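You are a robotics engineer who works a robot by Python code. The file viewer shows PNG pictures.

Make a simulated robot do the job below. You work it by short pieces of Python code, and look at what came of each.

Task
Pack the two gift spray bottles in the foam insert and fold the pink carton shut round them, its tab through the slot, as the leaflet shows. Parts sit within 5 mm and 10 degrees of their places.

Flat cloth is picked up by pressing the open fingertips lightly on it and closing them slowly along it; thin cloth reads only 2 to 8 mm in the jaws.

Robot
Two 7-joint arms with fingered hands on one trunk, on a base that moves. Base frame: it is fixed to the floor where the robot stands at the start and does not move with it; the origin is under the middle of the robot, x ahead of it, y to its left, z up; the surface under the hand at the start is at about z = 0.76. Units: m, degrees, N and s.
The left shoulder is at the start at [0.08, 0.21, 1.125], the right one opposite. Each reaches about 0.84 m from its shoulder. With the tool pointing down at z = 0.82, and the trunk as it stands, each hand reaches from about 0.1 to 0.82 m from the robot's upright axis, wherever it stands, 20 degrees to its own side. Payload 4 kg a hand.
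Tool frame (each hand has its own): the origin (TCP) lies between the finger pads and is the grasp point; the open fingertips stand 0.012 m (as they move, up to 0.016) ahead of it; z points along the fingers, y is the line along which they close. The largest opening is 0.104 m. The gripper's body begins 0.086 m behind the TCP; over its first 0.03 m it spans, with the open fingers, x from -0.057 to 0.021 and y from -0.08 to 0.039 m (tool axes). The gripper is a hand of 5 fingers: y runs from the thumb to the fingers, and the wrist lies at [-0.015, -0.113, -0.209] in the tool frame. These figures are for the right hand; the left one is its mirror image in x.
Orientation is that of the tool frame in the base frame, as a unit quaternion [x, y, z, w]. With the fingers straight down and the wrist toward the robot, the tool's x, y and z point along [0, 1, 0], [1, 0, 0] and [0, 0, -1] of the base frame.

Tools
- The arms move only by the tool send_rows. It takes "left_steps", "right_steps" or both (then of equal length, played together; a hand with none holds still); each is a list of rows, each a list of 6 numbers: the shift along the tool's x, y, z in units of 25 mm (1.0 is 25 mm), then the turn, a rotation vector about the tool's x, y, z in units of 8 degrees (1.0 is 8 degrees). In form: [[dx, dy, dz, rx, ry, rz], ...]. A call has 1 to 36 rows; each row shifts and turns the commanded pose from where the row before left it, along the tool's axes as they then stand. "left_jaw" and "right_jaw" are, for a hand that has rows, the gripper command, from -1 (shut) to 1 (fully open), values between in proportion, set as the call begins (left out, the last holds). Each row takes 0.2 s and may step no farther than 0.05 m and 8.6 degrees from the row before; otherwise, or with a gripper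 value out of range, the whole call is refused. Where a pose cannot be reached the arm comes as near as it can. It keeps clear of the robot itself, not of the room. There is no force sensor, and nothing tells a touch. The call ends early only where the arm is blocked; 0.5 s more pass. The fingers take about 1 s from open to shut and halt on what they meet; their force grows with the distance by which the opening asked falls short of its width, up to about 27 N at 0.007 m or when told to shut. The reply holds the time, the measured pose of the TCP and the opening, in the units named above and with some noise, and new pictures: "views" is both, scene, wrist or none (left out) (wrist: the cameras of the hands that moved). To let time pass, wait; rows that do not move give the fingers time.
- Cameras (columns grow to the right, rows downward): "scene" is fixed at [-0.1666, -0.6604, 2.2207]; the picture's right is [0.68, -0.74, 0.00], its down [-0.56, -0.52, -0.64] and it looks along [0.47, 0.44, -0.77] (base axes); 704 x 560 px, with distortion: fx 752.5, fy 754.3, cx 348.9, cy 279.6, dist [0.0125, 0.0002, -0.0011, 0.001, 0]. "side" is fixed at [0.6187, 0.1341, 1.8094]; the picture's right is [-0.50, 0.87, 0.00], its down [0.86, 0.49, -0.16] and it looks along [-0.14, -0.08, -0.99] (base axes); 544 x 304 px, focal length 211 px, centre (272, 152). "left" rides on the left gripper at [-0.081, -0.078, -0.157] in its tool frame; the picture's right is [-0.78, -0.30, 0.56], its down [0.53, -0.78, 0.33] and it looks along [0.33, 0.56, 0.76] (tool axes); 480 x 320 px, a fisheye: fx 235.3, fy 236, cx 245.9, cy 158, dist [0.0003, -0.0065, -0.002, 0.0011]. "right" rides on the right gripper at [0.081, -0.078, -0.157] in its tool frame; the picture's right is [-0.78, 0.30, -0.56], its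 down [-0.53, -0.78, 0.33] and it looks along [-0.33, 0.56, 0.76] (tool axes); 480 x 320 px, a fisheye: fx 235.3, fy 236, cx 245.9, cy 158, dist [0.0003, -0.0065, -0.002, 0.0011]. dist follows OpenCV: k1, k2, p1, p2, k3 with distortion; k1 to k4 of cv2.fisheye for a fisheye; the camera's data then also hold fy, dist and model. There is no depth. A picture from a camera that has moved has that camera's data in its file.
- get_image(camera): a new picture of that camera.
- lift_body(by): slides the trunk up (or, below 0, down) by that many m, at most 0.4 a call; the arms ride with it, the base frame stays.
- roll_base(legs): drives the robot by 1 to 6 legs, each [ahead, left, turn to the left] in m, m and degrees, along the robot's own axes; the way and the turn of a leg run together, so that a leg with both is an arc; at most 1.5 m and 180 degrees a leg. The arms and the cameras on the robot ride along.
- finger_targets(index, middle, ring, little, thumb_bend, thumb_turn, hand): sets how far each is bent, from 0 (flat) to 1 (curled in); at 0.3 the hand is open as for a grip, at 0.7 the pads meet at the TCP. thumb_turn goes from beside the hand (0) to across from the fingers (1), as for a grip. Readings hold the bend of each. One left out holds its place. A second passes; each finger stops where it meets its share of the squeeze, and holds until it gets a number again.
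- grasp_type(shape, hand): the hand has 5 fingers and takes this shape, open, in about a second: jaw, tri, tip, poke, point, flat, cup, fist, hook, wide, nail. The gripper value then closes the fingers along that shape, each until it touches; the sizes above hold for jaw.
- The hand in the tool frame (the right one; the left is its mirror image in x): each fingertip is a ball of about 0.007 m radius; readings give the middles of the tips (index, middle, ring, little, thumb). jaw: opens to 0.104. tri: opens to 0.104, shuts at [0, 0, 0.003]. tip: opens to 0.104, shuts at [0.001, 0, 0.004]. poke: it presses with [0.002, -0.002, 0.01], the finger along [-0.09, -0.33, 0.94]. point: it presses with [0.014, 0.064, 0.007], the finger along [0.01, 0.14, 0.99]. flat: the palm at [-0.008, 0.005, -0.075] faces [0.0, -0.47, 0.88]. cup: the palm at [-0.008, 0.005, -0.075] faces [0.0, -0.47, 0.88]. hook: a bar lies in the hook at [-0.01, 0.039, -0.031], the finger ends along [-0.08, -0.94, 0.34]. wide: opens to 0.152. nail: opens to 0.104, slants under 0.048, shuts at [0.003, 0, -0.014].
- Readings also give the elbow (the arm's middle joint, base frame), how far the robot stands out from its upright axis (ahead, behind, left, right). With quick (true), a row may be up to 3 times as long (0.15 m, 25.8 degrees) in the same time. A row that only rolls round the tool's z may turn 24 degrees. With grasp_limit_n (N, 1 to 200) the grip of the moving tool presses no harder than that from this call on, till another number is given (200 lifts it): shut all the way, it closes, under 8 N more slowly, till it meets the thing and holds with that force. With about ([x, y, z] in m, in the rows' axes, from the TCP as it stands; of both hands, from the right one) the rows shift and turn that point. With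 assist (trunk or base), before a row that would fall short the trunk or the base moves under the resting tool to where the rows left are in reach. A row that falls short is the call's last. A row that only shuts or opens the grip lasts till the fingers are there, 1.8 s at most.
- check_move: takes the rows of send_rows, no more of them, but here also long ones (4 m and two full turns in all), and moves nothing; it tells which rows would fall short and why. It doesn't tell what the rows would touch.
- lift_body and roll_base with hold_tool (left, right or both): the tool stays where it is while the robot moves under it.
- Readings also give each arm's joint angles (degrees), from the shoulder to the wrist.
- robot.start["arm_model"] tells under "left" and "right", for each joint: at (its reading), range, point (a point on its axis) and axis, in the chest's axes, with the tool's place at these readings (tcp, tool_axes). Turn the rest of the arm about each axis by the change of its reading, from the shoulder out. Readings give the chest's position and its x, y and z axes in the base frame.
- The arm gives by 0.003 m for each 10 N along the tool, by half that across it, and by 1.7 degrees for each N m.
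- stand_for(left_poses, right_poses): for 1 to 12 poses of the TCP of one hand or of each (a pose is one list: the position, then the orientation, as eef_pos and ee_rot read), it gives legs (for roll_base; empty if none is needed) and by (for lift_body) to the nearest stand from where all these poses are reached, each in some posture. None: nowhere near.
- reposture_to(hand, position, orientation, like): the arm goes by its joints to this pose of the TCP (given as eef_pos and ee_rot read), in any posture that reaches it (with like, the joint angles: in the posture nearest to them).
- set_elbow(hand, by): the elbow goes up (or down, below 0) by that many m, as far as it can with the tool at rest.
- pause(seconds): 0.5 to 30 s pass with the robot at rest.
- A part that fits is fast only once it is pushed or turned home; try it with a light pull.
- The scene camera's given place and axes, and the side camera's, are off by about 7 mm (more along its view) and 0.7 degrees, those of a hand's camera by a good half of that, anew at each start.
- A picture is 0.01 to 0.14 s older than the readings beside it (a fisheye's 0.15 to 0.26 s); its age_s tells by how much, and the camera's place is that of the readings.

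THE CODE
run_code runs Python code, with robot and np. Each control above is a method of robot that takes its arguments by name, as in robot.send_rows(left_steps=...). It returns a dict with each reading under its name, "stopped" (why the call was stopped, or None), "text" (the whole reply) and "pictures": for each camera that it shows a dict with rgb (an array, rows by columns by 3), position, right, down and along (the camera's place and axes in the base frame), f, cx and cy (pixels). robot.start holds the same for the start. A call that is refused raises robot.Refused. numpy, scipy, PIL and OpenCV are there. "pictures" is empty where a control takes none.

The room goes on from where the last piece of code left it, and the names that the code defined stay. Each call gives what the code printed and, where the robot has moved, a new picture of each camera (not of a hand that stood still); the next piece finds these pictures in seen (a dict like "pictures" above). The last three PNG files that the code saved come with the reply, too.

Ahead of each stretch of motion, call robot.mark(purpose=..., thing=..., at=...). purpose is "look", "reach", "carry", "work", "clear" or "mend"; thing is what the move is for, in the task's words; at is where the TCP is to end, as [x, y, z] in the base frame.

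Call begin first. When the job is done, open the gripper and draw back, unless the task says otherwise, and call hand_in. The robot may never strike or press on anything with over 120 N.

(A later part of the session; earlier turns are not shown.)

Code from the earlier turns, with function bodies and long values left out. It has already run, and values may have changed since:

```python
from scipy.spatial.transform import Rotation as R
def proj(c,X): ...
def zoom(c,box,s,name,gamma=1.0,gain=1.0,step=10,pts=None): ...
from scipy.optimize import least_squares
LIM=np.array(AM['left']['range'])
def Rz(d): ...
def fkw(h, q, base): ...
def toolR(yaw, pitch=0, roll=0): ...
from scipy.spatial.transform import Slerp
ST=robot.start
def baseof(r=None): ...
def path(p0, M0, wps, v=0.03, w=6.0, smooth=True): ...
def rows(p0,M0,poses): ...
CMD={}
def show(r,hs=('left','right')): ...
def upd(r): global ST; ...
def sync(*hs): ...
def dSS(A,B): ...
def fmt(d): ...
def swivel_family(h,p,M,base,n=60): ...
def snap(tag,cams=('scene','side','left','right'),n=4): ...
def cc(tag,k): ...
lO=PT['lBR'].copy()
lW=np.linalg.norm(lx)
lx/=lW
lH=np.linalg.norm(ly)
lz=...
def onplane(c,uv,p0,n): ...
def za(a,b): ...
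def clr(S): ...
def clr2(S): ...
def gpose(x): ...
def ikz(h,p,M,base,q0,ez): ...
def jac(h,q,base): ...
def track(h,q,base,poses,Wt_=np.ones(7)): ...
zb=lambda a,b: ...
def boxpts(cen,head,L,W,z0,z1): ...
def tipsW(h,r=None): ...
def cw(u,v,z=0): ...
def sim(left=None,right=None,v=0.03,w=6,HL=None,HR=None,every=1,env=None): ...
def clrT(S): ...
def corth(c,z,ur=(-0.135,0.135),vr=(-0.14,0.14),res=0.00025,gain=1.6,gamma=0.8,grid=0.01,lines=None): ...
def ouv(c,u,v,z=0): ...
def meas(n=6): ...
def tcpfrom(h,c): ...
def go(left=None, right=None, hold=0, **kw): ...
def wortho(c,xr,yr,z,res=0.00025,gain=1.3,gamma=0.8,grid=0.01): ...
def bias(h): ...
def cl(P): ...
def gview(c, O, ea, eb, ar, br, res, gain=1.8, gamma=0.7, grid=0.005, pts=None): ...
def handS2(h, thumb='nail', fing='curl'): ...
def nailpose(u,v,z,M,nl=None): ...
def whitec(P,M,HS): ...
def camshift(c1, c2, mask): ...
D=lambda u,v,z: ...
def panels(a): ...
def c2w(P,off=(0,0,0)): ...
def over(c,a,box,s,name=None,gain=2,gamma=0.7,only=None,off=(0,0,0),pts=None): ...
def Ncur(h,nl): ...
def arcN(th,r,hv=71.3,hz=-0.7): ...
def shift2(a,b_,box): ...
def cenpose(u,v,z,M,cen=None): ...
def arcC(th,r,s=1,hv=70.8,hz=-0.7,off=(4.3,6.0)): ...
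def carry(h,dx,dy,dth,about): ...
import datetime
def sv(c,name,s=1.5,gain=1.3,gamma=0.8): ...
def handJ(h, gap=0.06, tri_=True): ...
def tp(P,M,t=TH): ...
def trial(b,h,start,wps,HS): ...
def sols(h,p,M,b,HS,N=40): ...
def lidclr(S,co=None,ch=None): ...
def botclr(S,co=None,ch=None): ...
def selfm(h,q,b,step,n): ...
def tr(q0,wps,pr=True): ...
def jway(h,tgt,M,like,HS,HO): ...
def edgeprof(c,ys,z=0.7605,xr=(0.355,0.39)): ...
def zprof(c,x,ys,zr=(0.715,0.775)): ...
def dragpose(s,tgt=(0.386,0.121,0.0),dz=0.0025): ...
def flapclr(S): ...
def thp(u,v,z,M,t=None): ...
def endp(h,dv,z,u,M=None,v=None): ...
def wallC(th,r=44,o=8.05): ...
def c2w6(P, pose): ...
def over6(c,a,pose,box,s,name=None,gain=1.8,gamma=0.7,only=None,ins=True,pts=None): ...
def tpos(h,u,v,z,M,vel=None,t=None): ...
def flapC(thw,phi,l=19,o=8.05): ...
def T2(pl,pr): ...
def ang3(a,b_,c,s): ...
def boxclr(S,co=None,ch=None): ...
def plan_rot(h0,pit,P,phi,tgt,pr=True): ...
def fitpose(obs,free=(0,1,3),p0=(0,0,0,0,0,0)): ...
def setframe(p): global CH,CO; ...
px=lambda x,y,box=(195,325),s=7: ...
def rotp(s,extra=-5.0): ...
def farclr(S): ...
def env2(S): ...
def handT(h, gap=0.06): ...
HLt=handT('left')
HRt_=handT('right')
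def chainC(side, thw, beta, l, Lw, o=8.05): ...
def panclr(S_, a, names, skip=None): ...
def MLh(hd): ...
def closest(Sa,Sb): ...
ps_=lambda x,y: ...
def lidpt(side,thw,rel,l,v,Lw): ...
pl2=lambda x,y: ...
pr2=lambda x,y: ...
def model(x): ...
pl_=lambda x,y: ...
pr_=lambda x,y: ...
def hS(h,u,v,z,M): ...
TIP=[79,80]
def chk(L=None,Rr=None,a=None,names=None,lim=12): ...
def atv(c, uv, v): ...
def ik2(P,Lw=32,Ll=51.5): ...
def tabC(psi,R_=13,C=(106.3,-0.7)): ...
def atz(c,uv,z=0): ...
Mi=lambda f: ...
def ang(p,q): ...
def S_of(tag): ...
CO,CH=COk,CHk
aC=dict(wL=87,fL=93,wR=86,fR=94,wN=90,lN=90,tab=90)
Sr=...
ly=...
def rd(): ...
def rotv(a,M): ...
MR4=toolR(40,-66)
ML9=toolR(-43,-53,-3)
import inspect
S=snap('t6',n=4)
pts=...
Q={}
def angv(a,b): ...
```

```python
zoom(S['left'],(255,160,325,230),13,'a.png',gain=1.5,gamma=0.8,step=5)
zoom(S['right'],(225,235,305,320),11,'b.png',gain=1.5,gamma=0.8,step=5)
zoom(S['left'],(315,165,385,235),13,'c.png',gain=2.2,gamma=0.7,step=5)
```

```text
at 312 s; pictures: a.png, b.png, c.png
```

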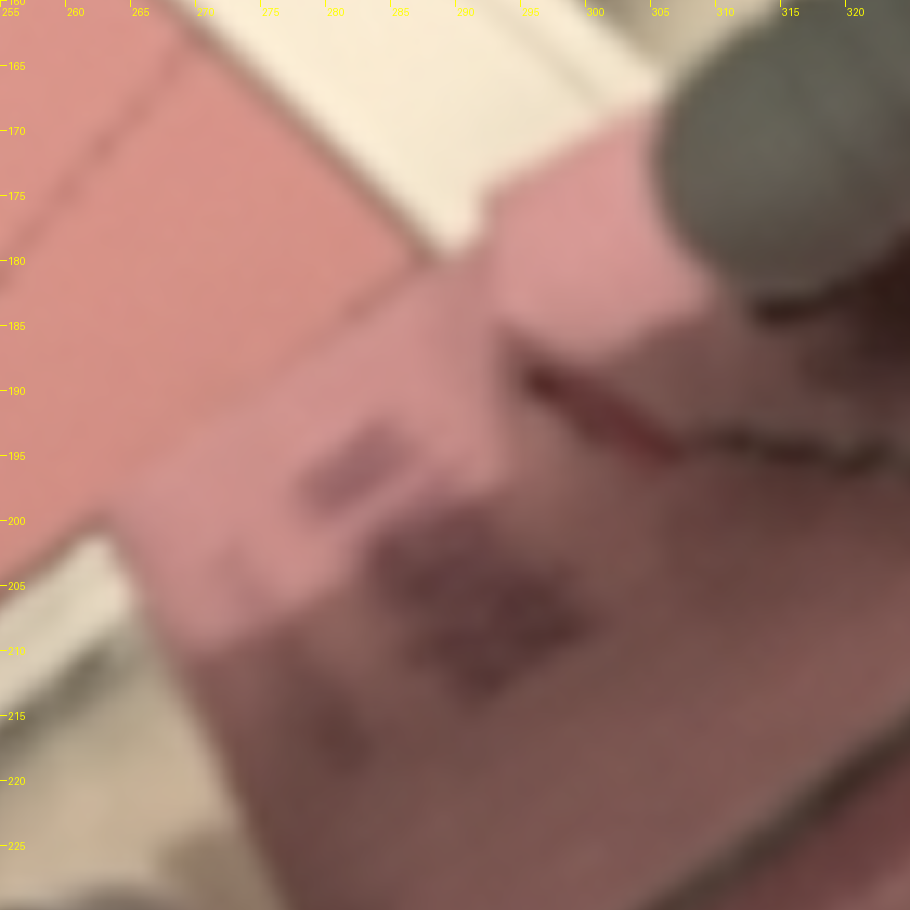

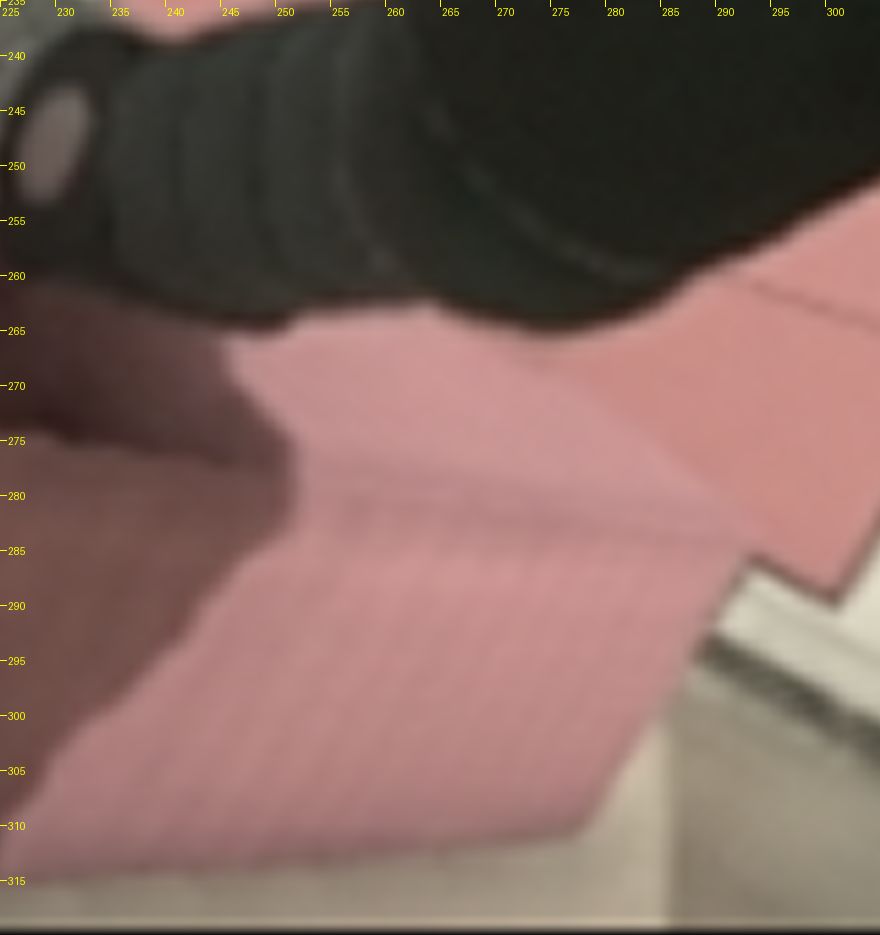

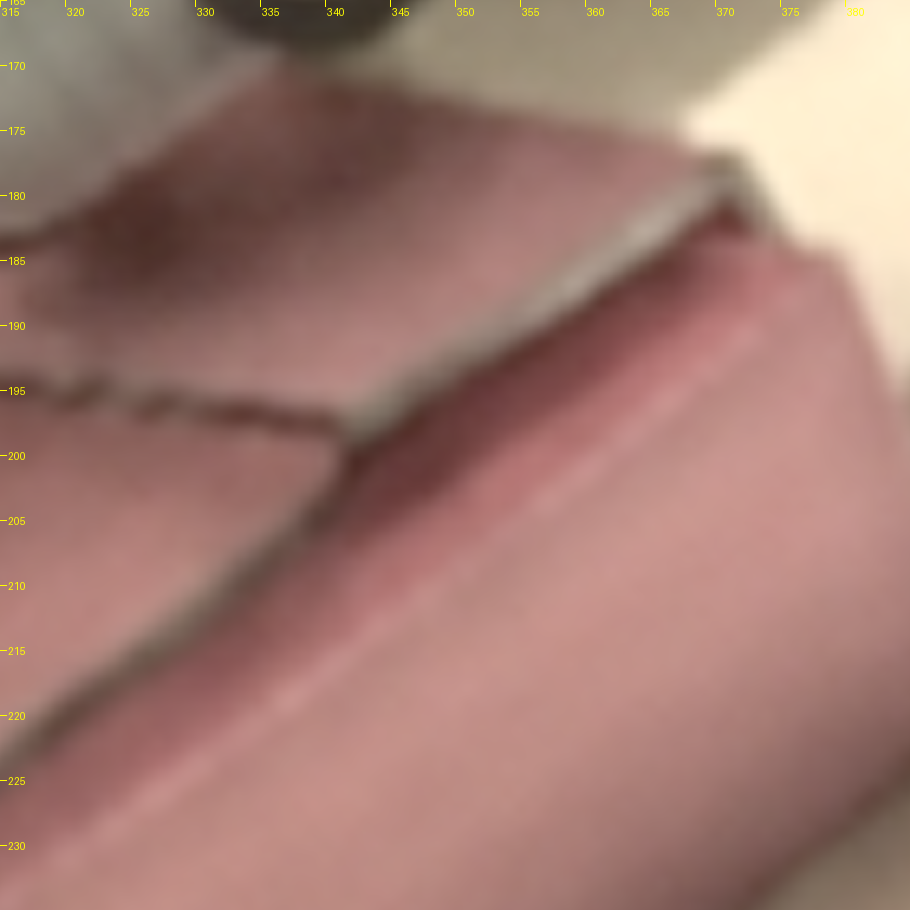

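```python
def kp(a):
    Pn=panels(a); o={}
    o['nwT-']=Pn['wN'][1]; o['nwT+']=Pn['wN'][2]+[-0.6,0,0.6]; o['nwF-']=Pn['wN'][0]+[-0.3,0,0]
    o['fwT-']=Pn['wF'][1]; o['fwT+']=Pn['wF'][2]+[0.6,0,0.6]; o['fwF-']=Pn['wF'][0]+[0.5,0,-0.3]; o['fwF+']=Pn['wF'][3]+[0.6,0,-0.3]
    o['eTN']=Pn['wR'][1]+[0,-0.5,0.5]; o['eTF']=Pn['wR'][2]+[0,-0.5,0.5]; o['eFN']=Pn['wR'][0]+[0,-0.6,-0.3]; o['eFF']=Pn['wR'][3]+[0,-0.6,-0.3]
    o['tc-']=Pn['lF'][1]; o['tc+']=Pn['lF'][4]+[0,0,0.6]; o['te+']=Pn['lF'][3]+[0,0,0.5]; o['sc-']=Pn['lN'][1]
    return o
def fitang(ob,a0,free,prior=0.25):
    cams=list(ob)
    def unpack(x):
        a=dict(a0); a.update(dict(zip(free,x[:len(free)]))); return a,[x[len(free)+6*i:len(free)+6*i+6] for i in range(len(cams))]
    def res(x):
        a,ps=unpack(x); K=kp(a); r=[]
        for cn,p in zip(cams,ps):
            c=S[cn]
            for k,uv in ob[cn].items(): r+=list(proj(c,c2w6(K[k][None],p))[0]-uv)
            r+=list(p[4:6]*1.0)+[p[2]*prior*0.3]
        for p in ps[1:]: r+=list((p[:4]-ps[0][:4])*[prior,prior,prior,1])
        return np.array(r)
    s=least_squares(res,np.r_[[a0[k] for k in free],np.zeros(6*len(cams))]); a,ps=unpack(s.x)
    sd=np.sqrt(np.diag(np.linalg.inv(s.jac.T@s.jac)))*0.7
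    print({k:(round(a[k],1),round(e,1)) for k,e in zip(free,sd)},[p.round(1) for p in ps],'rms',np.sqrt((s.fun**2).mean()).round(2)); return a,ps,s
ob={'left':{'nwT-':(286.5,244.8),'nwT+':(261.8,199),'nwF-':(312,277),'fwT-':(371,178.3),'eTN':(294.8,248),'eTF':(379.3,184.5),'eFF':(392.7,216.3),'tc-':(341.5,198),'tc+':(292.2,174.7),'te+':(293,185),'sc-':(333,211.5)},
    'right':{'nwT-':(150.3,221.5),'eTN':(144.8,223),'eFN':(133.5,254),'fwF-':(173,313.8),'fwT-':(196,269),'eTF':(185.7,275),'tc-':(179,245.7),'fwT+':(293.5,284),'fwF+':(277.7,311.2)}}
a0=dict(aC,wF=94,lF=82,wN=86,lN=90,wR=82,fR=98)
aF,ps,s=fitang(ob,a0,['wN','lN','wF','lF','wR']); print(s.fun.round(1))
aF['fR']=180-aF['wR']
over6(S['left'],aF,ps[0],(245,150,405,290),6,'a.png',gain=1.6,gamma=0.8,only=['wN','lN','lN1','wF','lF','wR'],ins=False)
over6(S['right'],aF,ps[1],(120,200,300,320),5,'b.png',gain=1.6,gamma=0.8,only=['wN','lN','lN1','wF','lF','wR','wL'],ins=False)
```

```text
{'wN': (np.float64(79.9), np.float64(0.7)), 'lN': (np.float64(99.5), np.float64(0.9)), 'wF': (np.float64(94.1), np.float64(0.5)), 'lF': (np.float64(81.5), np.float64(1.0)), 'wR': (np.float64(79.5), np.float64(0.7))} [array([-2.2,  8.9, -0.5,  1. , -0.7,  0.3]), array([-3.7,  7.9, -3.9,  1.4,  0.2, -0.1])] rms 1.34
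[-3.8  3.2 -0.3  1.4  0.3 -1.2 -0.9 -0.1  1.2 -0.7 -0.5  0.5 -2.3  1.4
 -0.8  0.2  0.3 -0.6  1.2 -0.4  5.5 -3.2 -0.7  0.3 -0.  -0.7 -1.3  0.6
  0.2  1.   1.   0.   0.3  0.5  0.2 -0.6 -0.5 -0.3 -0.  -0.1 -0.1  0.
  0.2  0.2 -0.1 -0.3 -0.4 -0.3 -0.8  0.4]
at 312 s; pictures: a.png, b.png
```

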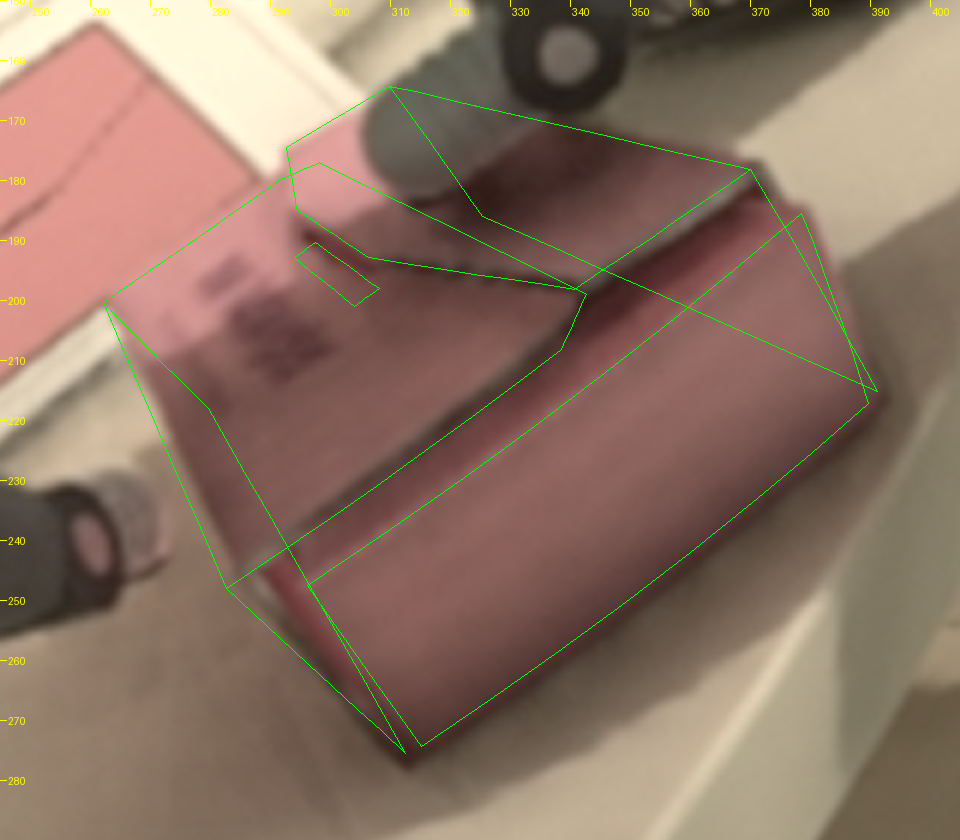

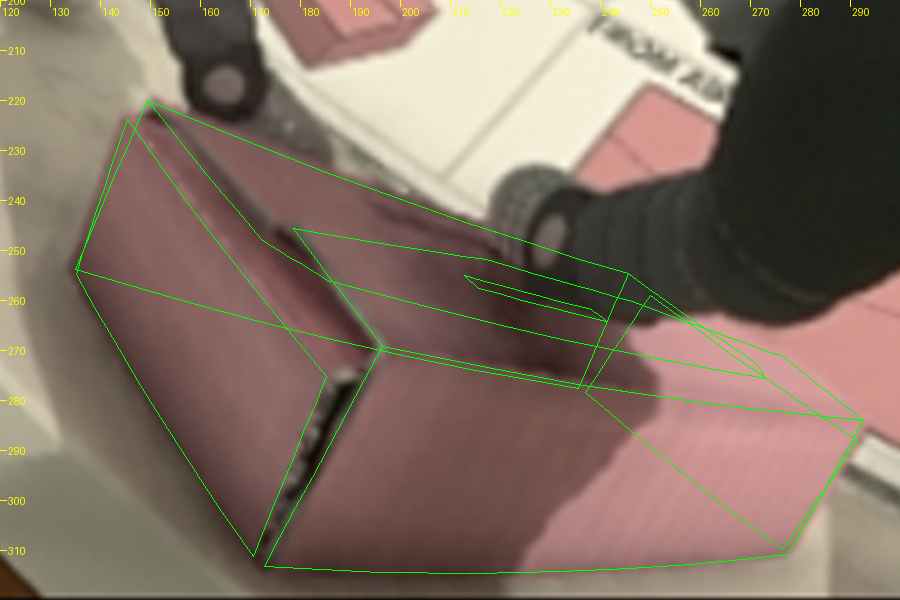

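```python
ob['left'].pop('sc-')
aF,ps,s=fitang(ob,a0,['wN','wF','lF','wR']); print(s.fun.round(1))
aF['fR']=180-aF['wR']; aF['lN']=177-aF['wN']
over6(S['left'],aF,ps[0],(245,150,405,290),6,'a.png',gain=1.6,gamma=0.8,only=['wN','lN','lN1','wF','lF','wR'],ins=False)
over6(S['right'],aF,ps[1],(120,200,300,320),5,'b.png',gain=1.6,gamma=0.8,only=['wN','lN','lN1','wF','lF','wR','wL'],ins=False)
print(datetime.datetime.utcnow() if hasattr(datetime,'datetime') else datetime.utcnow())
```

```text
{'wN': (np.float64(86.4), np.float64(0.8)), 'wF': (np.float64(94.2), np.float64(0.5)), 'lF': (np.float64(81.6), np.float64(0.9)), 'wR': (np.float64(80.3), np.float64(0.7))} [array([-3.3,  5.6,  0.7,  1.6, -0.4,  0.1]), array([-3.1,  6.7, -3.4,  1.7,  0.2, -0.2])] rms 0.47
[-0.1  0.3  0.6  0.1  0.1  0.2 -0.  -0.8  0.6 -0.4  0.3 -0.5 -1.1  1.5
 -0.2 -0.1 -0.6 -0.1  0.4 -0.  -0.4  0.1  0.1  0.4 -0.4  0.4 -0.3  0.2
  0.7 -0.2  0.7  0.4  0.1 -0.2 -0.5 -0.8 -0.3 -0.1 -0.4 -0.   0.1  0.2
 -0.2 -0.3  0.   0.3 -1.   0.1]
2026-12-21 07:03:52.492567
at 312 s; pictures: a.png, b.png
```

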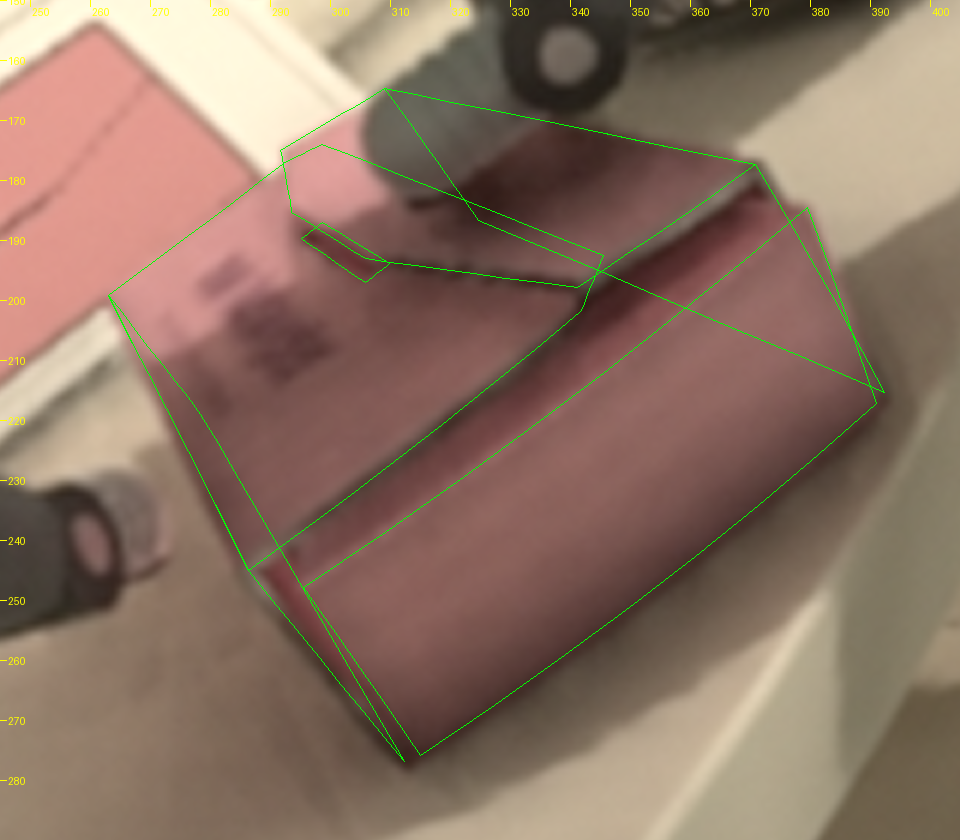

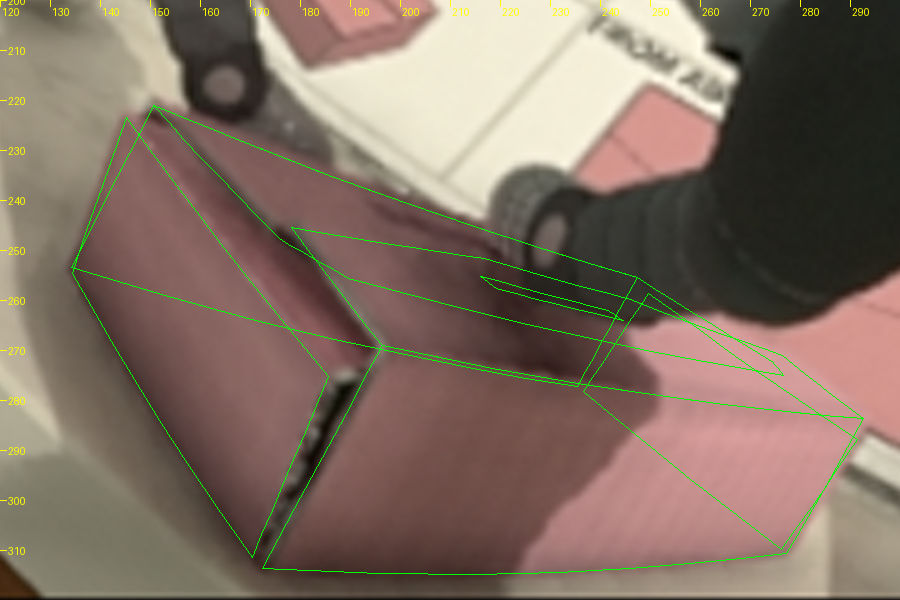

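```python
def cdir(d): return (Rz(CH).T@d).round(2)
print('L tool axes in carton',[cdir(ML9[:,i]) for i in range(3)]); print('R',[cdir(MR4[:,i]) for i in range(3)])
Sl=hS('left',-54,-24,28,ML9); print(TIP); print(np.c_[cl(Sl[:,:3]),Sl[:,3]*1000].round(0).astype(int).tolist())
for h in('left','right'):
    for cn in('left','right'): print(h,cn,proj(S[cn],tipsW(h)[4]).round(1))
aF2=dict(aF,tab=85)
for P_ in[(-56,-60,26),(-50,-88,24),(-10,-90,22),(-10,-72,22)]:
    chk((*P_,ML9),(8,-27,45,MR4),aF2)
Lw=[tpos('left',-55,-60,26,ML9),tpos('left',-45,-88,24,ML9),tpos('left',-10,-90,22,ML9),tpos('left',-10,-72,22,ML9)]
qs=sim(Lw,[tpos('right',8,-27,41,MR4)],HL=HLt,HR=HRt_)
print(ST['left_joint angles'])
```

```text
L tool axes in carton [array([-0.95,  0.31, -0.03]), array([0.16, 0.58, 0.8 ]), array([ 0.26,  0.75, -0.6 ])]
R [array([-0.38, -0.92,  0.  ]), array([-0.38,  0.16,  0.91]), array([-0.84,  0.35, -0.41])]
[79, 80]
[[-137, -222, 95, 31], [-131, -202, 95, 31], [-124, -182, 95, 31], [-118, -162, 95, 31], [-111, -142, 95, 31], [-121, -123, 95, 21], [-116, -100, 95, 21], [-111, -77, 95, 21], [-106, -54, 95, 21], [-107, -127, 95, 21], [-99, -105, 96, 21], [-92, -83, 96, 21], [-85, -61, 96, 21], [-93, -132, 96, 21], [-84, -110, 96, 21], [-75, -88, 96, 21], [-66, -67, 96, 21], [-56, -45, 119, 8], [-52, -33, 114, 8], [-48, -21, 109, 8], [-44, -9, 104, 8], [-44, -9, 104, 8], [-46, -14, 97, 8], [-47, -20, 90, 8], [-49, -25, 83, 8], [-49, -25, 83, 8], [-51, -32, 82, 8], [-54, -40, 81, 8], [-56, -48, 81, 8], [-73, -40, 118, 8], [-69, -28, 113, 8], [-65, -16, 109, 8], [-61, -4, 104, 8], [-61, -4, 104, 8], [-62, -9, 96, 8], [-63, -14, 89, 8], [-65, -20, 82, 8], [-65, -20, 82, 8], [-67, -27, 81, 8], [-70, -35, 81, 8], [-72, -42, 80, 8], [-90, -37, 120, 8], [-86, -26, 115, 8], [-82, -14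, 110, 8], [-78, -2, 105, 8], [-78, -2, 105, 8], [-79, -7, 98, 8], [-81, -12, 91, 8], [-82, -17, 84, 8], [-82, -17, 84, 8], [-85, -25, 83, 8], [-87, -33, 83, 8], [-89, -40, 82, 8], [-105, -39, 125, 8], [-101, -27, 120, 8], [-97, -15, 115, 8], [-93, -3, 110, 8], [-93, -3, 110, 8], [-95, -9, 103, 8], [-96, -14, 95, 8], [-98, -19, 88, 8], [-98, -19, 88, 8], [-100, -27, 88, 8], [-102, -34, 87, 8], [-105, -42, 86, 8], [-77, -89, 88, 18], [-75, -84, 83, 18], [-74, -80, 78, 17], [-72, -75, 72, 17], [-72, -75, 72, 17], [-71, -72, 67, 15], [-70, -69, 62, 13], [-69, -66, 57, 11], [-69, -66, 57, 11], [-66, -58, 51, 10], [-63, -50, 44, 10], [-60, -42, 38, 9], [-60, -42, 38, 9], [-58, -36, 35, 8], [-56, -30, 32, 8], [-54, -24, 28, 7], [-27, -206, 99, 23], [-27, -202, 96, 12], [-46, -198, 96, 12], [-65, -193, 95, 12], [-85, -189, 95, 12], [-104, -184, 95, 12], [-124, -180, 95, 12], [-46, -216, 95, 8], [-64, -219, 94, 8], [-83, -222, 94, 8], [-101, -225, 93, 8]]
left left [263.5 237.4]
left right [179.8 228.4]
right left [316.8 172.9]
right right [225.7 239. ]
l {} {'white': 23, 'table': 19, 'lid': 19, 'box': 16} | r {'lN': 7.1, 'wF': 7.5, 'lF': 4.6} {'box': -4} | hands (np.float64(0.04), array([-46., -45., 102.]), array([  5., -35., 123.]))
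l {} {'table': 17, 'lid': 22, 'box': 12} | r {'lN': 7.1, 'wF': 7.5, 'lF': 4.6} {'box': -4} | hands (np.float64(0.046), array([-40., -73., 100.]), array([  9., -36., 115.]))
l {} {'table': 15, 'lid': 22, 'box': 3} | r {'lN': 7.1, 'wF': 7.5, 'lF': 4.6} {'box': -4} | hands (np.float64(0.023), array([ -0., -75.,  98.]), array([ 15., -39.,  98.]))
l {'wR': -1.8, 'fR': -1.8, 'lN': 4.3} {'table': 15, 'lid': 15, 'box': -15} | r {'lN': 7.1, 'wF': 7.5, 'lF': 4.6} {'box': -4} | hands (np.float64(0.007), array([ -0., -57.,  98.]), array([ 15., -39.,  98.]))
left q [  14.  -11.    5.   85.   97.  -71. -105.] err 0.0001 elbow [-0.013  0.182  0.91 ] {'wy': 0.053, 'white': 0.017, 'table': 0.012}
right q [-84. -10.  36.  77.  26.  36. -19.] err 0.0 elbow [ 0.086 -0.28   0.909] {'power': 0.045, 'table': 0.032}
6 rows; between arms 0.007 at end 0.007
[11.8, 0.6, 6.3, 77.1, 94.5, -70.1, -101.3]
at 312 s; pictures: none, as the robot has not moved
```

```python
Lw=[tpos('left',-55,-62,26,ML9,0.02),tpos('left',-44,-88,24,ML9,0.02),tpos('left',-14,-88,22,ML9,0.015),tpos('left',-9,-82,22,ML9,0.005),tpos('left',-9,-75,22,ML9,0.002)]
Rw=[tpos('right',8,-8,49,MR4,0.008),tpos('right',7.5,-6,40.5,MR4,0.003)]
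chk((-9,-70,22,ML9),(7.5,-6,45,MR4),aF2)
qs=sim(Lw,Rw,HL=HLt,HR=HRt_)
robot.mark(purpose='work',thing='near end wall of the carton pushed square',at=Lw[-1][0].tolist())
go(left=Lw,right=Rw,hold=1,quiet=True)
rd(); S=snap('e1',n=4)
zoom(S['right'],(100,180,300,320),5,'b.png',gain=1.8,gamma=0.8)
zoom(S['left'],(190,130,370,300),5,'c.png',gain=1.6,gamma=0.8)
```

```text
l {'wR': -3.8, 'fR': -3.8, 'lN': 2.4} {'table': 15, 'lid': 15, 'box': -17} | r {'lN': 6.9, 'wF': 7.7, 'lF': 4.5} {'power': 29, 'box': -4} | hands (np.float64(0.023), array([  1., -55.,  98.]), array([ 15., -18.,  98.]))
left q [  14.  -11.    6.   85.   97.  -71. -105.] err 0.0 elbow [-0.015  0.181  0.91 ] {'wy': 0.054, 'white': 0.019, 'table': 0.012}
right q [-87. -10.  43.  76.  19.  35. -12.] err 0.0 elbow [ 0.087 -0.275  0.908] {'power': 0.026, 'table': 0.032}
13 rows; between arms 0.028 at end 0.028
left 14 rows; err mm [-0.6 -0.5  3.4] deg [-0.   0.2 -0.5]
right 14 rows; err mm [-1.  -1.   2.4] deg [-0.2 -0.  -0. ]
L [ -8.5 -75.9  22.3] [-0.0013 -0.0386  0.0024] R [ 7.5 -4.2 45. ] [-0.0008 -0.0342  0.0028]
at 314 s; pictures: scene, right, left, side, b.png, c.png
```

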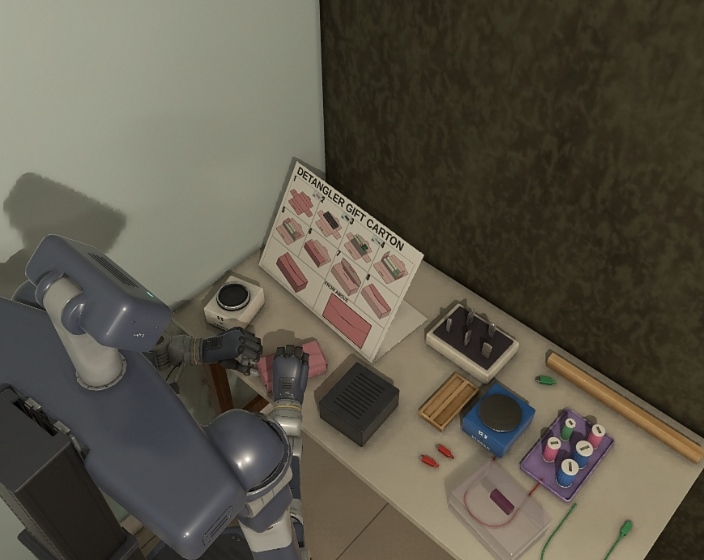

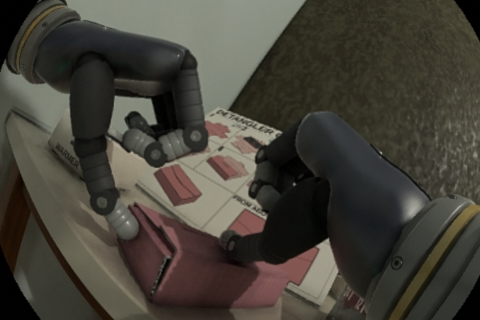

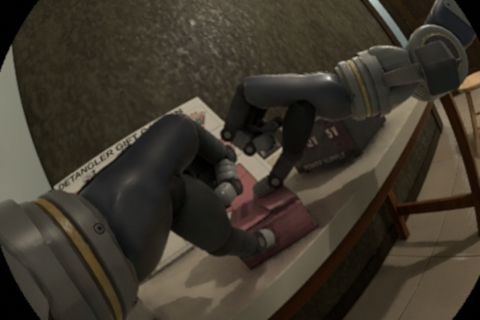

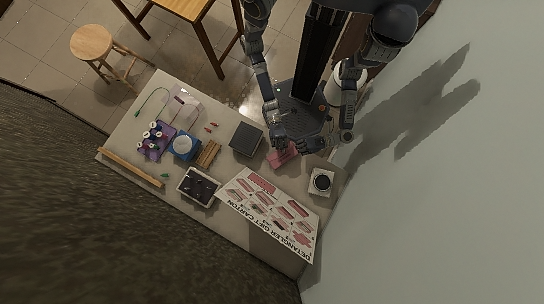

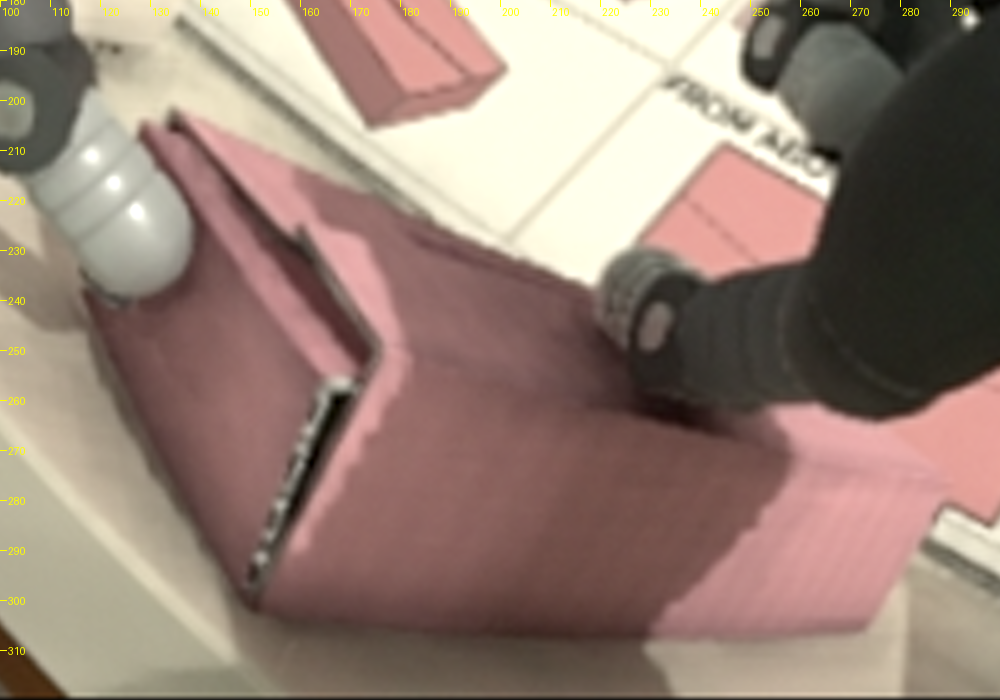

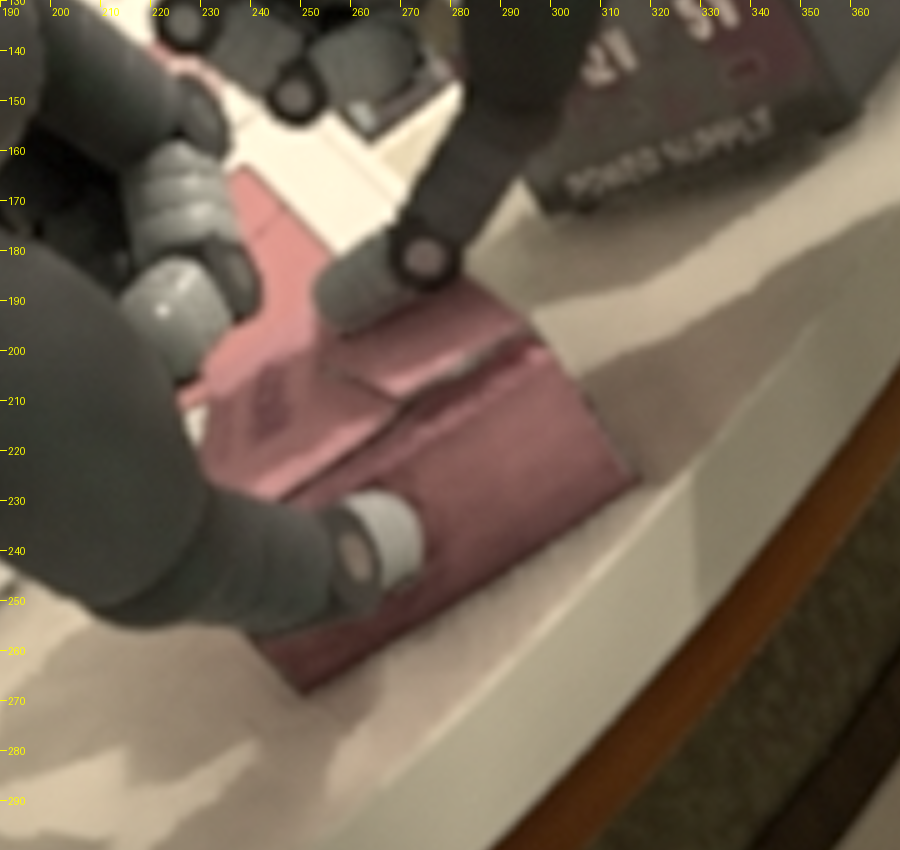

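```python
robot.mark(purpose='work',thing='near end wall of the carton pushed square',at=tpos('left',-9,-70,22,ML9)[0].tolist())
go(left=[tpos('left',-9,-70,22,ML9,0.0015)],hold=1,quiet=True)
rd(); S=snap('e2',n=4)
zoom(S['right'],(100,180,300,320),5,'b.png',gain=1.8,gamma=0.8)
zoom(S['left'],(190,130,370,300),5,'c.png',gain=1.6,gamma=0.8)
```

```text
left 5 rows; err mm [-0.4 -0.3  2.5] deg [ 0.2  0.2 -0.4]
L [ -9.1 -70.7  20. ] [-0.0009 -0.0397  0.0034] R [ 7.5 -4.1 44.8] [-0.0008 -0.0342  0.0028]
at 316 s; pictures: scene, left, side, b.png, c.png
```

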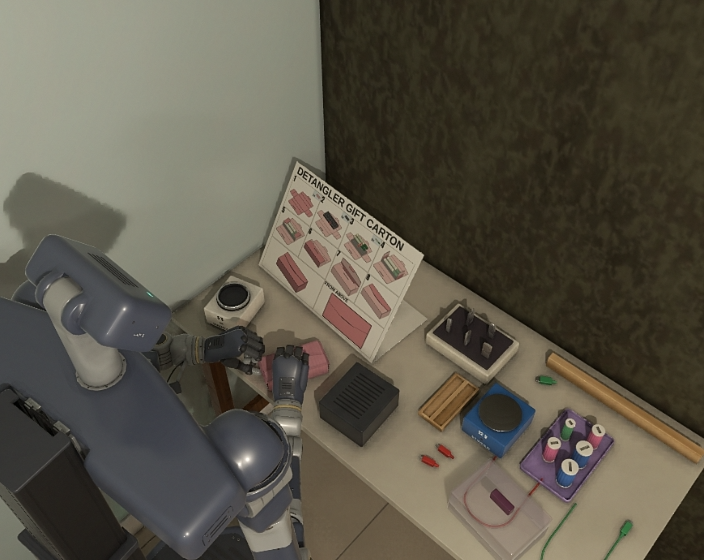

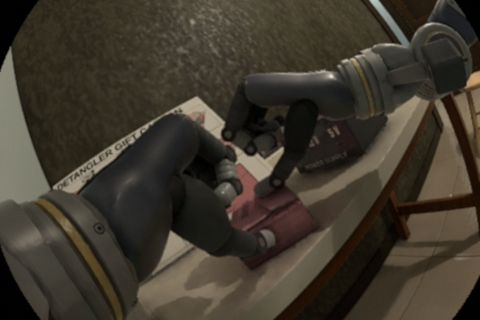

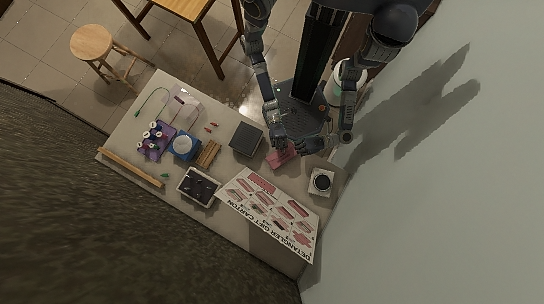

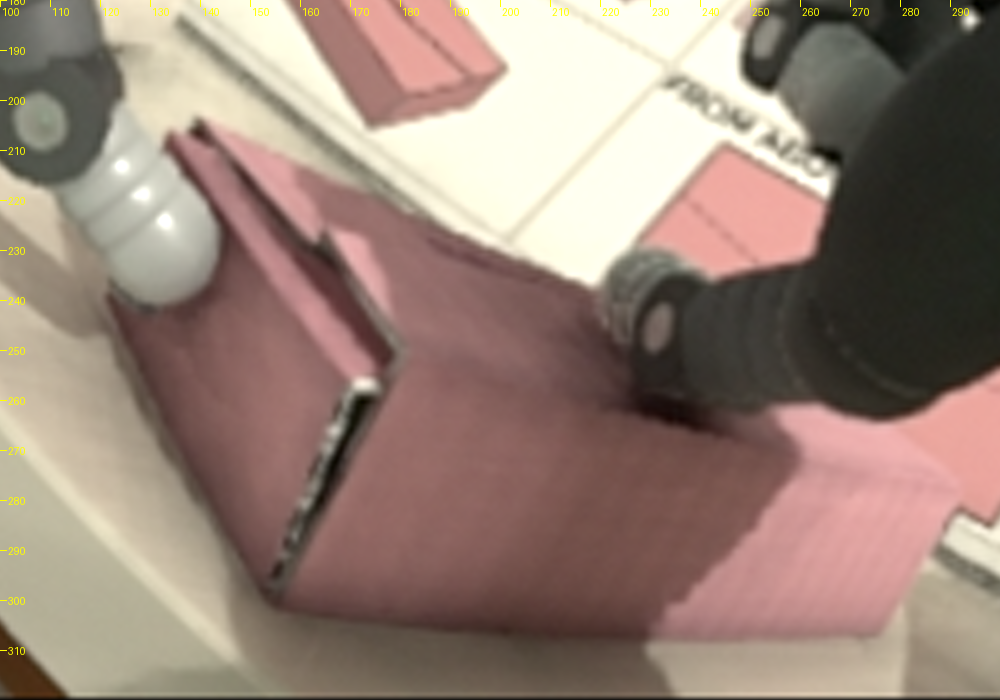

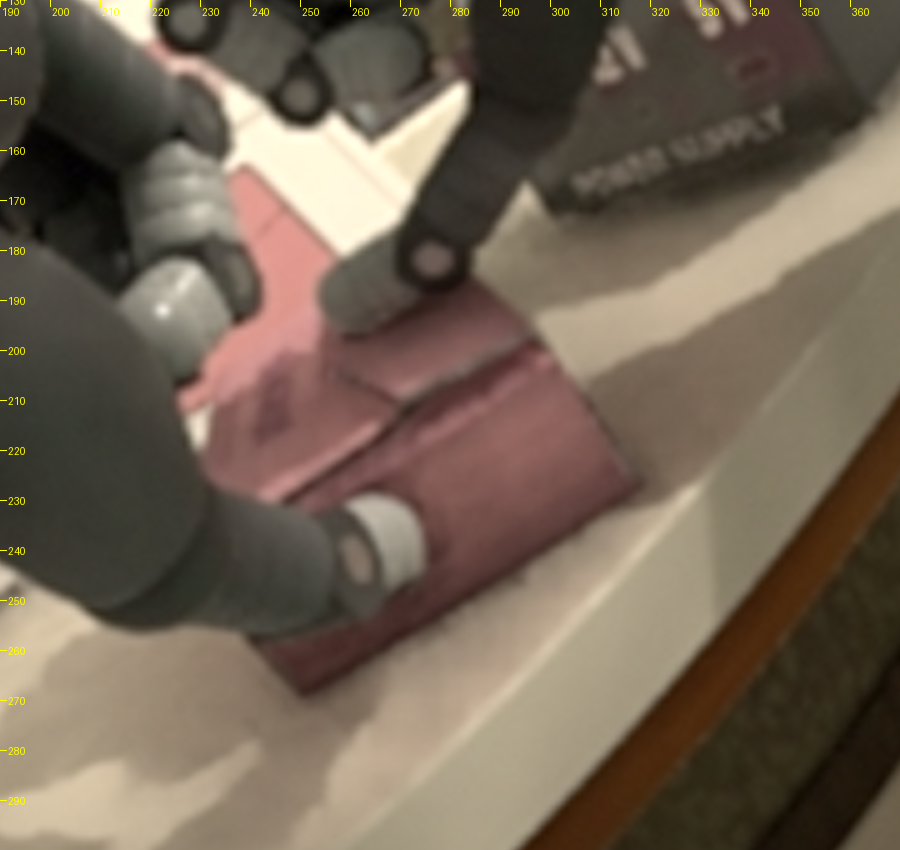

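```python
ob={'left':{'fwT-':(296,195),'eTF':(299,199.3),'eFF':(318.5,227),'eFN':(250.5,269),'tc-':(270,210)},
    'right':{'nwT-':(139.5,205),'eTN':(133.5,206.5),'fwF-':(154.5,300.5),'fwT-':(180,250),'eTF':(170.5,257),'tc-':(164.8,226),'fwT+':(293,278),'fwF+':(276,306)}}
aG,ps,s=fitang(ob,aF,['wN','wF','lF','wR']); print(s.fun.round(1))
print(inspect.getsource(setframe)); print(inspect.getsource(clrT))
print('leaflet',cl(lO).round(0),cdir(lx),lW,cdir(ly),lH,cdir(lz))
Sr=hS('right',7.5,-4,45,MR4); print(np.c_[cl(Sr[:,:3]),Sr[:,3]*1000].round(0).astype(int)[65:].tolist())
print(ST['right_joint angles'],LIM if len(str(LIM))<900 else '')
```

```text
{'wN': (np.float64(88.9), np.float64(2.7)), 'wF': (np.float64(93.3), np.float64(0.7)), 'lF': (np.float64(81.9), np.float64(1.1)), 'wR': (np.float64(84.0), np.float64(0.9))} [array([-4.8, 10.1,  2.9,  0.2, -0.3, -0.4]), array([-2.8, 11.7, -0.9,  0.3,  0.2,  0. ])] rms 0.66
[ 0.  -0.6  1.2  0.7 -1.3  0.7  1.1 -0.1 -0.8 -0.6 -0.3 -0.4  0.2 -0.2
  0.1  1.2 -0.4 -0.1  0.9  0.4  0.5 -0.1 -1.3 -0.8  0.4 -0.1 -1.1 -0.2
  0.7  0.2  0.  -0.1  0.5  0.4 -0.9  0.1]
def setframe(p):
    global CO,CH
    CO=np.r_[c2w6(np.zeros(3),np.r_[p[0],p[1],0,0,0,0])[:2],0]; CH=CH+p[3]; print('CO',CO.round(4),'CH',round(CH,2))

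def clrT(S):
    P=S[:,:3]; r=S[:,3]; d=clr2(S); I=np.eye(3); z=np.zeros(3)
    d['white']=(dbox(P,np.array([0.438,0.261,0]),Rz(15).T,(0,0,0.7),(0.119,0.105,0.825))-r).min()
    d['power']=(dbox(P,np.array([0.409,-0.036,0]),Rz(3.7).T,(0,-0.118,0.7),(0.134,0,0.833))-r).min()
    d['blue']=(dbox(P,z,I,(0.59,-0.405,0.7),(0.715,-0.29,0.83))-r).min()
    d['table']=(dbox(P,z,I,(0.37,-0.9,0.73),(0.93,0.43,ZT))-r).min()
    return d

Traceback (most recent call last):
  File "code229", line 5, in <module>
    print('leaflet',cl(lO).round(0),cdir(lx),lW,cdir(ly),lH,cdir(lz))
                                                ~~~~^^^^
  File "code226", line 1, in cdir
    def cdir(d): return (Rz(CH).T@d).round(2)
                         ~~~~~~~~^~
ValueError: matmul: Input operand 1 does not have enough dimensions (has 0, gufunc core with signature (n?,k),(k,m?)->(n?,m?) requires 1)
at 316 s; pictures: none, as the robot has not moved
```

```python
setframe(np.array([-3,10.5,0,0.3,0,0])); rd()
print(lO,lx,lW,ly,lH,lz)
Sr=hS('right',10,-14,45,MR4); print(np.c_[cl(Sr[:,:3]),Sr[:,3]*1000].round(0).astype(int)[65:].tolist())
print(ST['right_joint angles'])
```

```text
CO [0.4618 0.0952 0.    ] CH -117.13
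L [ -6.5 -81.2  20. ] [-0.0009 -0.0397  0.0034] R [ 10.4 -14.7  44.8] [-0.0008 -0.0342  0.0028]
[ 0.59506631 -0.02702309  0.76632637] [0.07849452 0.99691455 0.        ] 0.4205811651160843 -40 0.3002381447185892 [ 0.86275047 -0.06793078 -0.50104593]
[[84, -46, 88, 18], [78, -44, 84, 18], [73, -42, 80, 17], [68, -39, 76, 17], [68, -39, 76, 17], [64, -38, 72, 15], [60, -36, 67, 13], [56, -34, 63, 11], [56, -34, 63, 11], [47, -31, 59, 10], [38, -27, 55, 10], [29, -23, 51, 9], [29, -23, 51, 9], [23, -21, 49, 8], [16, -18, 47, 8], [10, -15, 45, 7], [139, -161, 74, 23], [136, -158, 72, 12], [145, -141, 72, 12], [154, -123, 73, 12], [163, -105, 73, 12], [173, -88, 73, 12], [182, -70, 73, 12], [158, -152, 67, 8], [172, -140, 66, 8], [186, -128, 64, 8], [200, -116, 62, 8]]
[-85.6, -10.0, 41.7, 76.6, 20.1, 34.7, -12.7]
at 316 s; pictures: none, as the robot has not moved
```

```python
aH=dict(aC,wN=88,lN=88,wF=93,lF=82,tab=85,wR=86,fR=94,wL=90,fL=90)
b=baseof(); out=[]
for yw in(40,50,60,70,80):
  for pt in(-55,-45,-35,-25,-15):
    for rl in(-30,-15,0,15,30):
        M=toolR(yw,pt,rl); Sr=hS('right',5,78,21,M)
        pc=panclr(Sr,aH,['lN','lF','wF'],skip=[79,80]); p2=panclr(Sr,aH,['wL','fL'],skip=[80,79])
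        e=clrT(Sr); m=min(e['power'],e['leaf'])*1000
        P_=cl(Sr[:,:3]); d=(P_[80]-P_[77]); d/=np.linalg.norm(d)
        if m>14 and min(pc.values())>2.5:
            pl=path(*CMD['right'],[tpos('right',5,78,21,M)],0.03,6); q=track('right',ST['right_joint angles'],b,pl)[-1]; pe=fkw('right',q,b)
            out.append((yw,pt,rl,round(m),min(pc.values()),min(p2.values()),d.round(2),q.round(0),round(np.linalg.norm(pe[0]-pl[-1][0])*1000,1)))
for o in out: print(o)
```

```text
(50, -25, 30, 16, 3.4, 2.5, array([-0.61, -0.37, -0.71]), array([ -29.,   39.,   56.,   50., -143.,   77.,  110.]), np.float64(0.1))
(60, -25, 30, 21, 4.9, 4.0, array([-0.53, -0.47, -0.71]), array([ -22.,   45.,   51.,   38., -146.,   82.,  104.]), np.float64(0.1))
(70, -35, 15, 17, 3.1, 1.9, array([-0.64, -0.34, -0.69]), array([ -28.,   41.,   60.,   47., -142.,   85.,   88.]), np.float64(0.1))
(70, -35, 30, 17, 6.8, 5.3, array([-0.56, -0.57, -0.61]), array([  -9.,   51.,   45.,   16., -141.,   86.,   89.]), np.float64(0.1))
(70, -25, 30, 18, 6.2, 5.2, array([-0.44, -0.55, -0.71]), array([ -13.,   52.,   46.,   21., -149.,   84.,   98.]), np.float64(0.1))
(70, -15, 30, 15, 5.6, 5.3, array([-0.31, -0.54, -0.78]), array([ -15.,   55.,   47.,   21., -159.,   82.,  106.]), np.float64(0.1))
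(80, -35, 15, 20, 4.7, 3.5, array([-0.57, -0.44, -0.69]), array([ -18.,   45.,   46.,   34., -140.,   88.,   84.]), np.float64(0.1))
(80, -25, 15, 36, 3.7, 3.3, array([-0.45, -0.41, -0.79]), array([ -25.,   50.,   60.,   38., -160.,   88.,   88.]), np.float64(0.0))
(80, -25, 30, 17, 7.1, 6.3, array([-0.34, -0.62, -0.71]), array([  -6.,   61.,   43.,    2., -154.,   84.,   91.]), np.float64(8.9))
(80, -15, 15, 36, 2.8, 3.2, array([-0.31, -0.36, -0.88]), array([ -26.,   50.,   51.,   38., -164.,   85.,   97.]), np.float64(0.1))
(80, -15, 30, 15, 6.1, 6.0, array([-0.22, -0.58, -0.78]), array([  -9.,   62.,   43.,    4., -162.,   82.,  100.]), np.float64(8.7))
at 316 s; pictures: none, as the robot has not moved
```

```python
q0=np.array(ST['right_joint angles']); out=[]
for yw in(-30,-15,0,15,30,45):
  for pt in(-30,-20,-10,0,10,20):
    for rl in(-30,-15,0,15,30,45):
        M=toolR(yw,pt,rl); Sr=hS('right',3,79,21,M)
        pc=panclr(Sr,aH,['lN','lF','wF'],skip=[79,80])
        if min(pc.values())<0.5: continue
        e=clrT(Sr); m=min(e['power'],e['leaf'],e['table']+0.005)*1000
        P_=cl(Sr[:,:3]); d=(P_[80]-P_[77]); d/=np.linalg.norm(d)
        if m>12:
            pl=path(*CMD['right'],[tpos('right',15,20,75,MR4),tpos('right',3,90,60,M),tpos('right',3,79,21,M)],0.03,6); q=track('right',q0,b,pl)[-1]; pe=fkw('right',q,b)
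            out.append((round(np.abs(q-q0).max()),yw,pt,rl,'pw',round(e['power']*1000),'lf',round(e['leaf']*1000),min(pc.values()),d.round(2),q.round(0),round(np.linalg.norm(pe[0]-pl[-1][0])*1000,1),round(np.degrees(R.from_matrix(M@MR4.T).magnitude()))))
for o in sorted(out,key=lambda o:o[0]): print(*o)
print(LIM)
```

```text
182 45 -10 15 pw 39 lf 14 0.5 [-0.39 -0.14 -0.91] [ -39.   36.   47.   63. -161.   65.  132.] 0.1 59
[[-107.  107.]
 [ -66.  124.]
 [-147.  147.]
 [   2.  147.]
 [-164.  164.]
 [-115.  115.]
 [-172.  172.]]
at 316 s; pictures: none, as the robot has not moved
```

```python
MK=toolR(-5,-8,0); TI=np.array([0.006,0.02,-0.011])
def ipos(u,v,z,M,vel=None,t=None): return tpos('right',u,v,z,M,vel,TI if t is None else t)
Mmid=Slerp([0,1],R.from_matrix([MR4,MK]))([0.12,0.5]).as_matrix()
Rw=[tpos('right',11,-12,58,Mmid[0],0.008),tpos('right',14,12,72,Mmid[1]),ipos(0,88,78,MK)]
qs=sim(None,Rw,HL=HLt,HR=HRt_)
print(qs['right'].round(0) if hasattr(qs['right'],'round') else np.round(qs['right']))
go(right=Rw+[ipos(0,92,22,MK),ipos(0,76,22,MK)],check=True);
pl=path(*CMD['right'],Rw,0.03,6)
for p,M in pl:
    Sr=np.c_[HRt_[:,:3]@M.T+p,HRt_[:,3]]; print(min(panclr(Sr,aH,['lN','lF','wF']).values()),round(dSS(Sr,hS('left',-6.5,-81,20,ML9))*1000),{k:round(x*1000) for k,x in clrT(Sr).items() if x<0.05})
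```

```text
left q [  13.  -10.    5.   85.   97.  -70. -105.] err 0.0 elbow [-0.013  0.184  0.91 ] {'white': 0.062, 'table': 0.012}
right q [ -53.   24.   22.   82.  142.   70. -138.] err 0.0 elbow [ 0.146 -0.115  0.92 ] {'power': 0.032, 'table': 0.039}
15 rows; between arms 0.025 at end 0.079
[[ -83.  -10.   39.   79.   25.   30.  -17.]
 [ -79.  -10.   36.   82.   32.   26.  -24.]
 [ -75.   -9.   32.   85.   40.   23.  -32.]
 [ -66.   -8.   24.   88.   60.   19.  -52.]
 [ -59.   -6.   18.   91.   85.   18.  -78.]
 [ -57.   -4.   17.   93.  108.   22. -100.]
 [ -57.   -1.   17.   94.  122.   27. -114.]
 [ -57.    2.   18.   95.  131.   34. -123.]
 [ -57.    5.   18.   95.  136.   40. -128.]
 [ -56.    8.   18.   94.  139.   47. -132.]
 [ -56.   11.   19.   93.  141.   52. -134.]
 [ -55.   14.   20.   91.  142.   57. -136.]
 [ -54.   18.   20.   89.  142.   62. -137.]
 [ -54.   21.   21.   86.  142.   66. -138.]
 [ -53.   24.   22.   82.  142.   70. -138.]]
18 rows every row is in reach
right fingertips at the last pose, as now bent (base frame): [[0.491, 0.062, 0.813], [0.491, 0.049, 0.814], [0.494, 0.033, 0.824], [0.49, 0.022, 0.831], [0.477, 0.058, 0.763]]
2.2 25 {'power': 32, 'table': 39}
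8.4 28 {'power': 38, 'table': 46}
12.5 31 {'power': 43, 'table': 50}
15.6 34 {}
18.7 39 {}
21.6 41 {}
24.3 45 {}
26.9 49 {}
28.3 53 {}
28.3 57 {}
27.1 62 {}
24.6 66 {}
21.2 70 {}
17.0 75 {}
12.0 80 {'power': 43, 'table': 48}
at 316 s; pictures: scene, side
```

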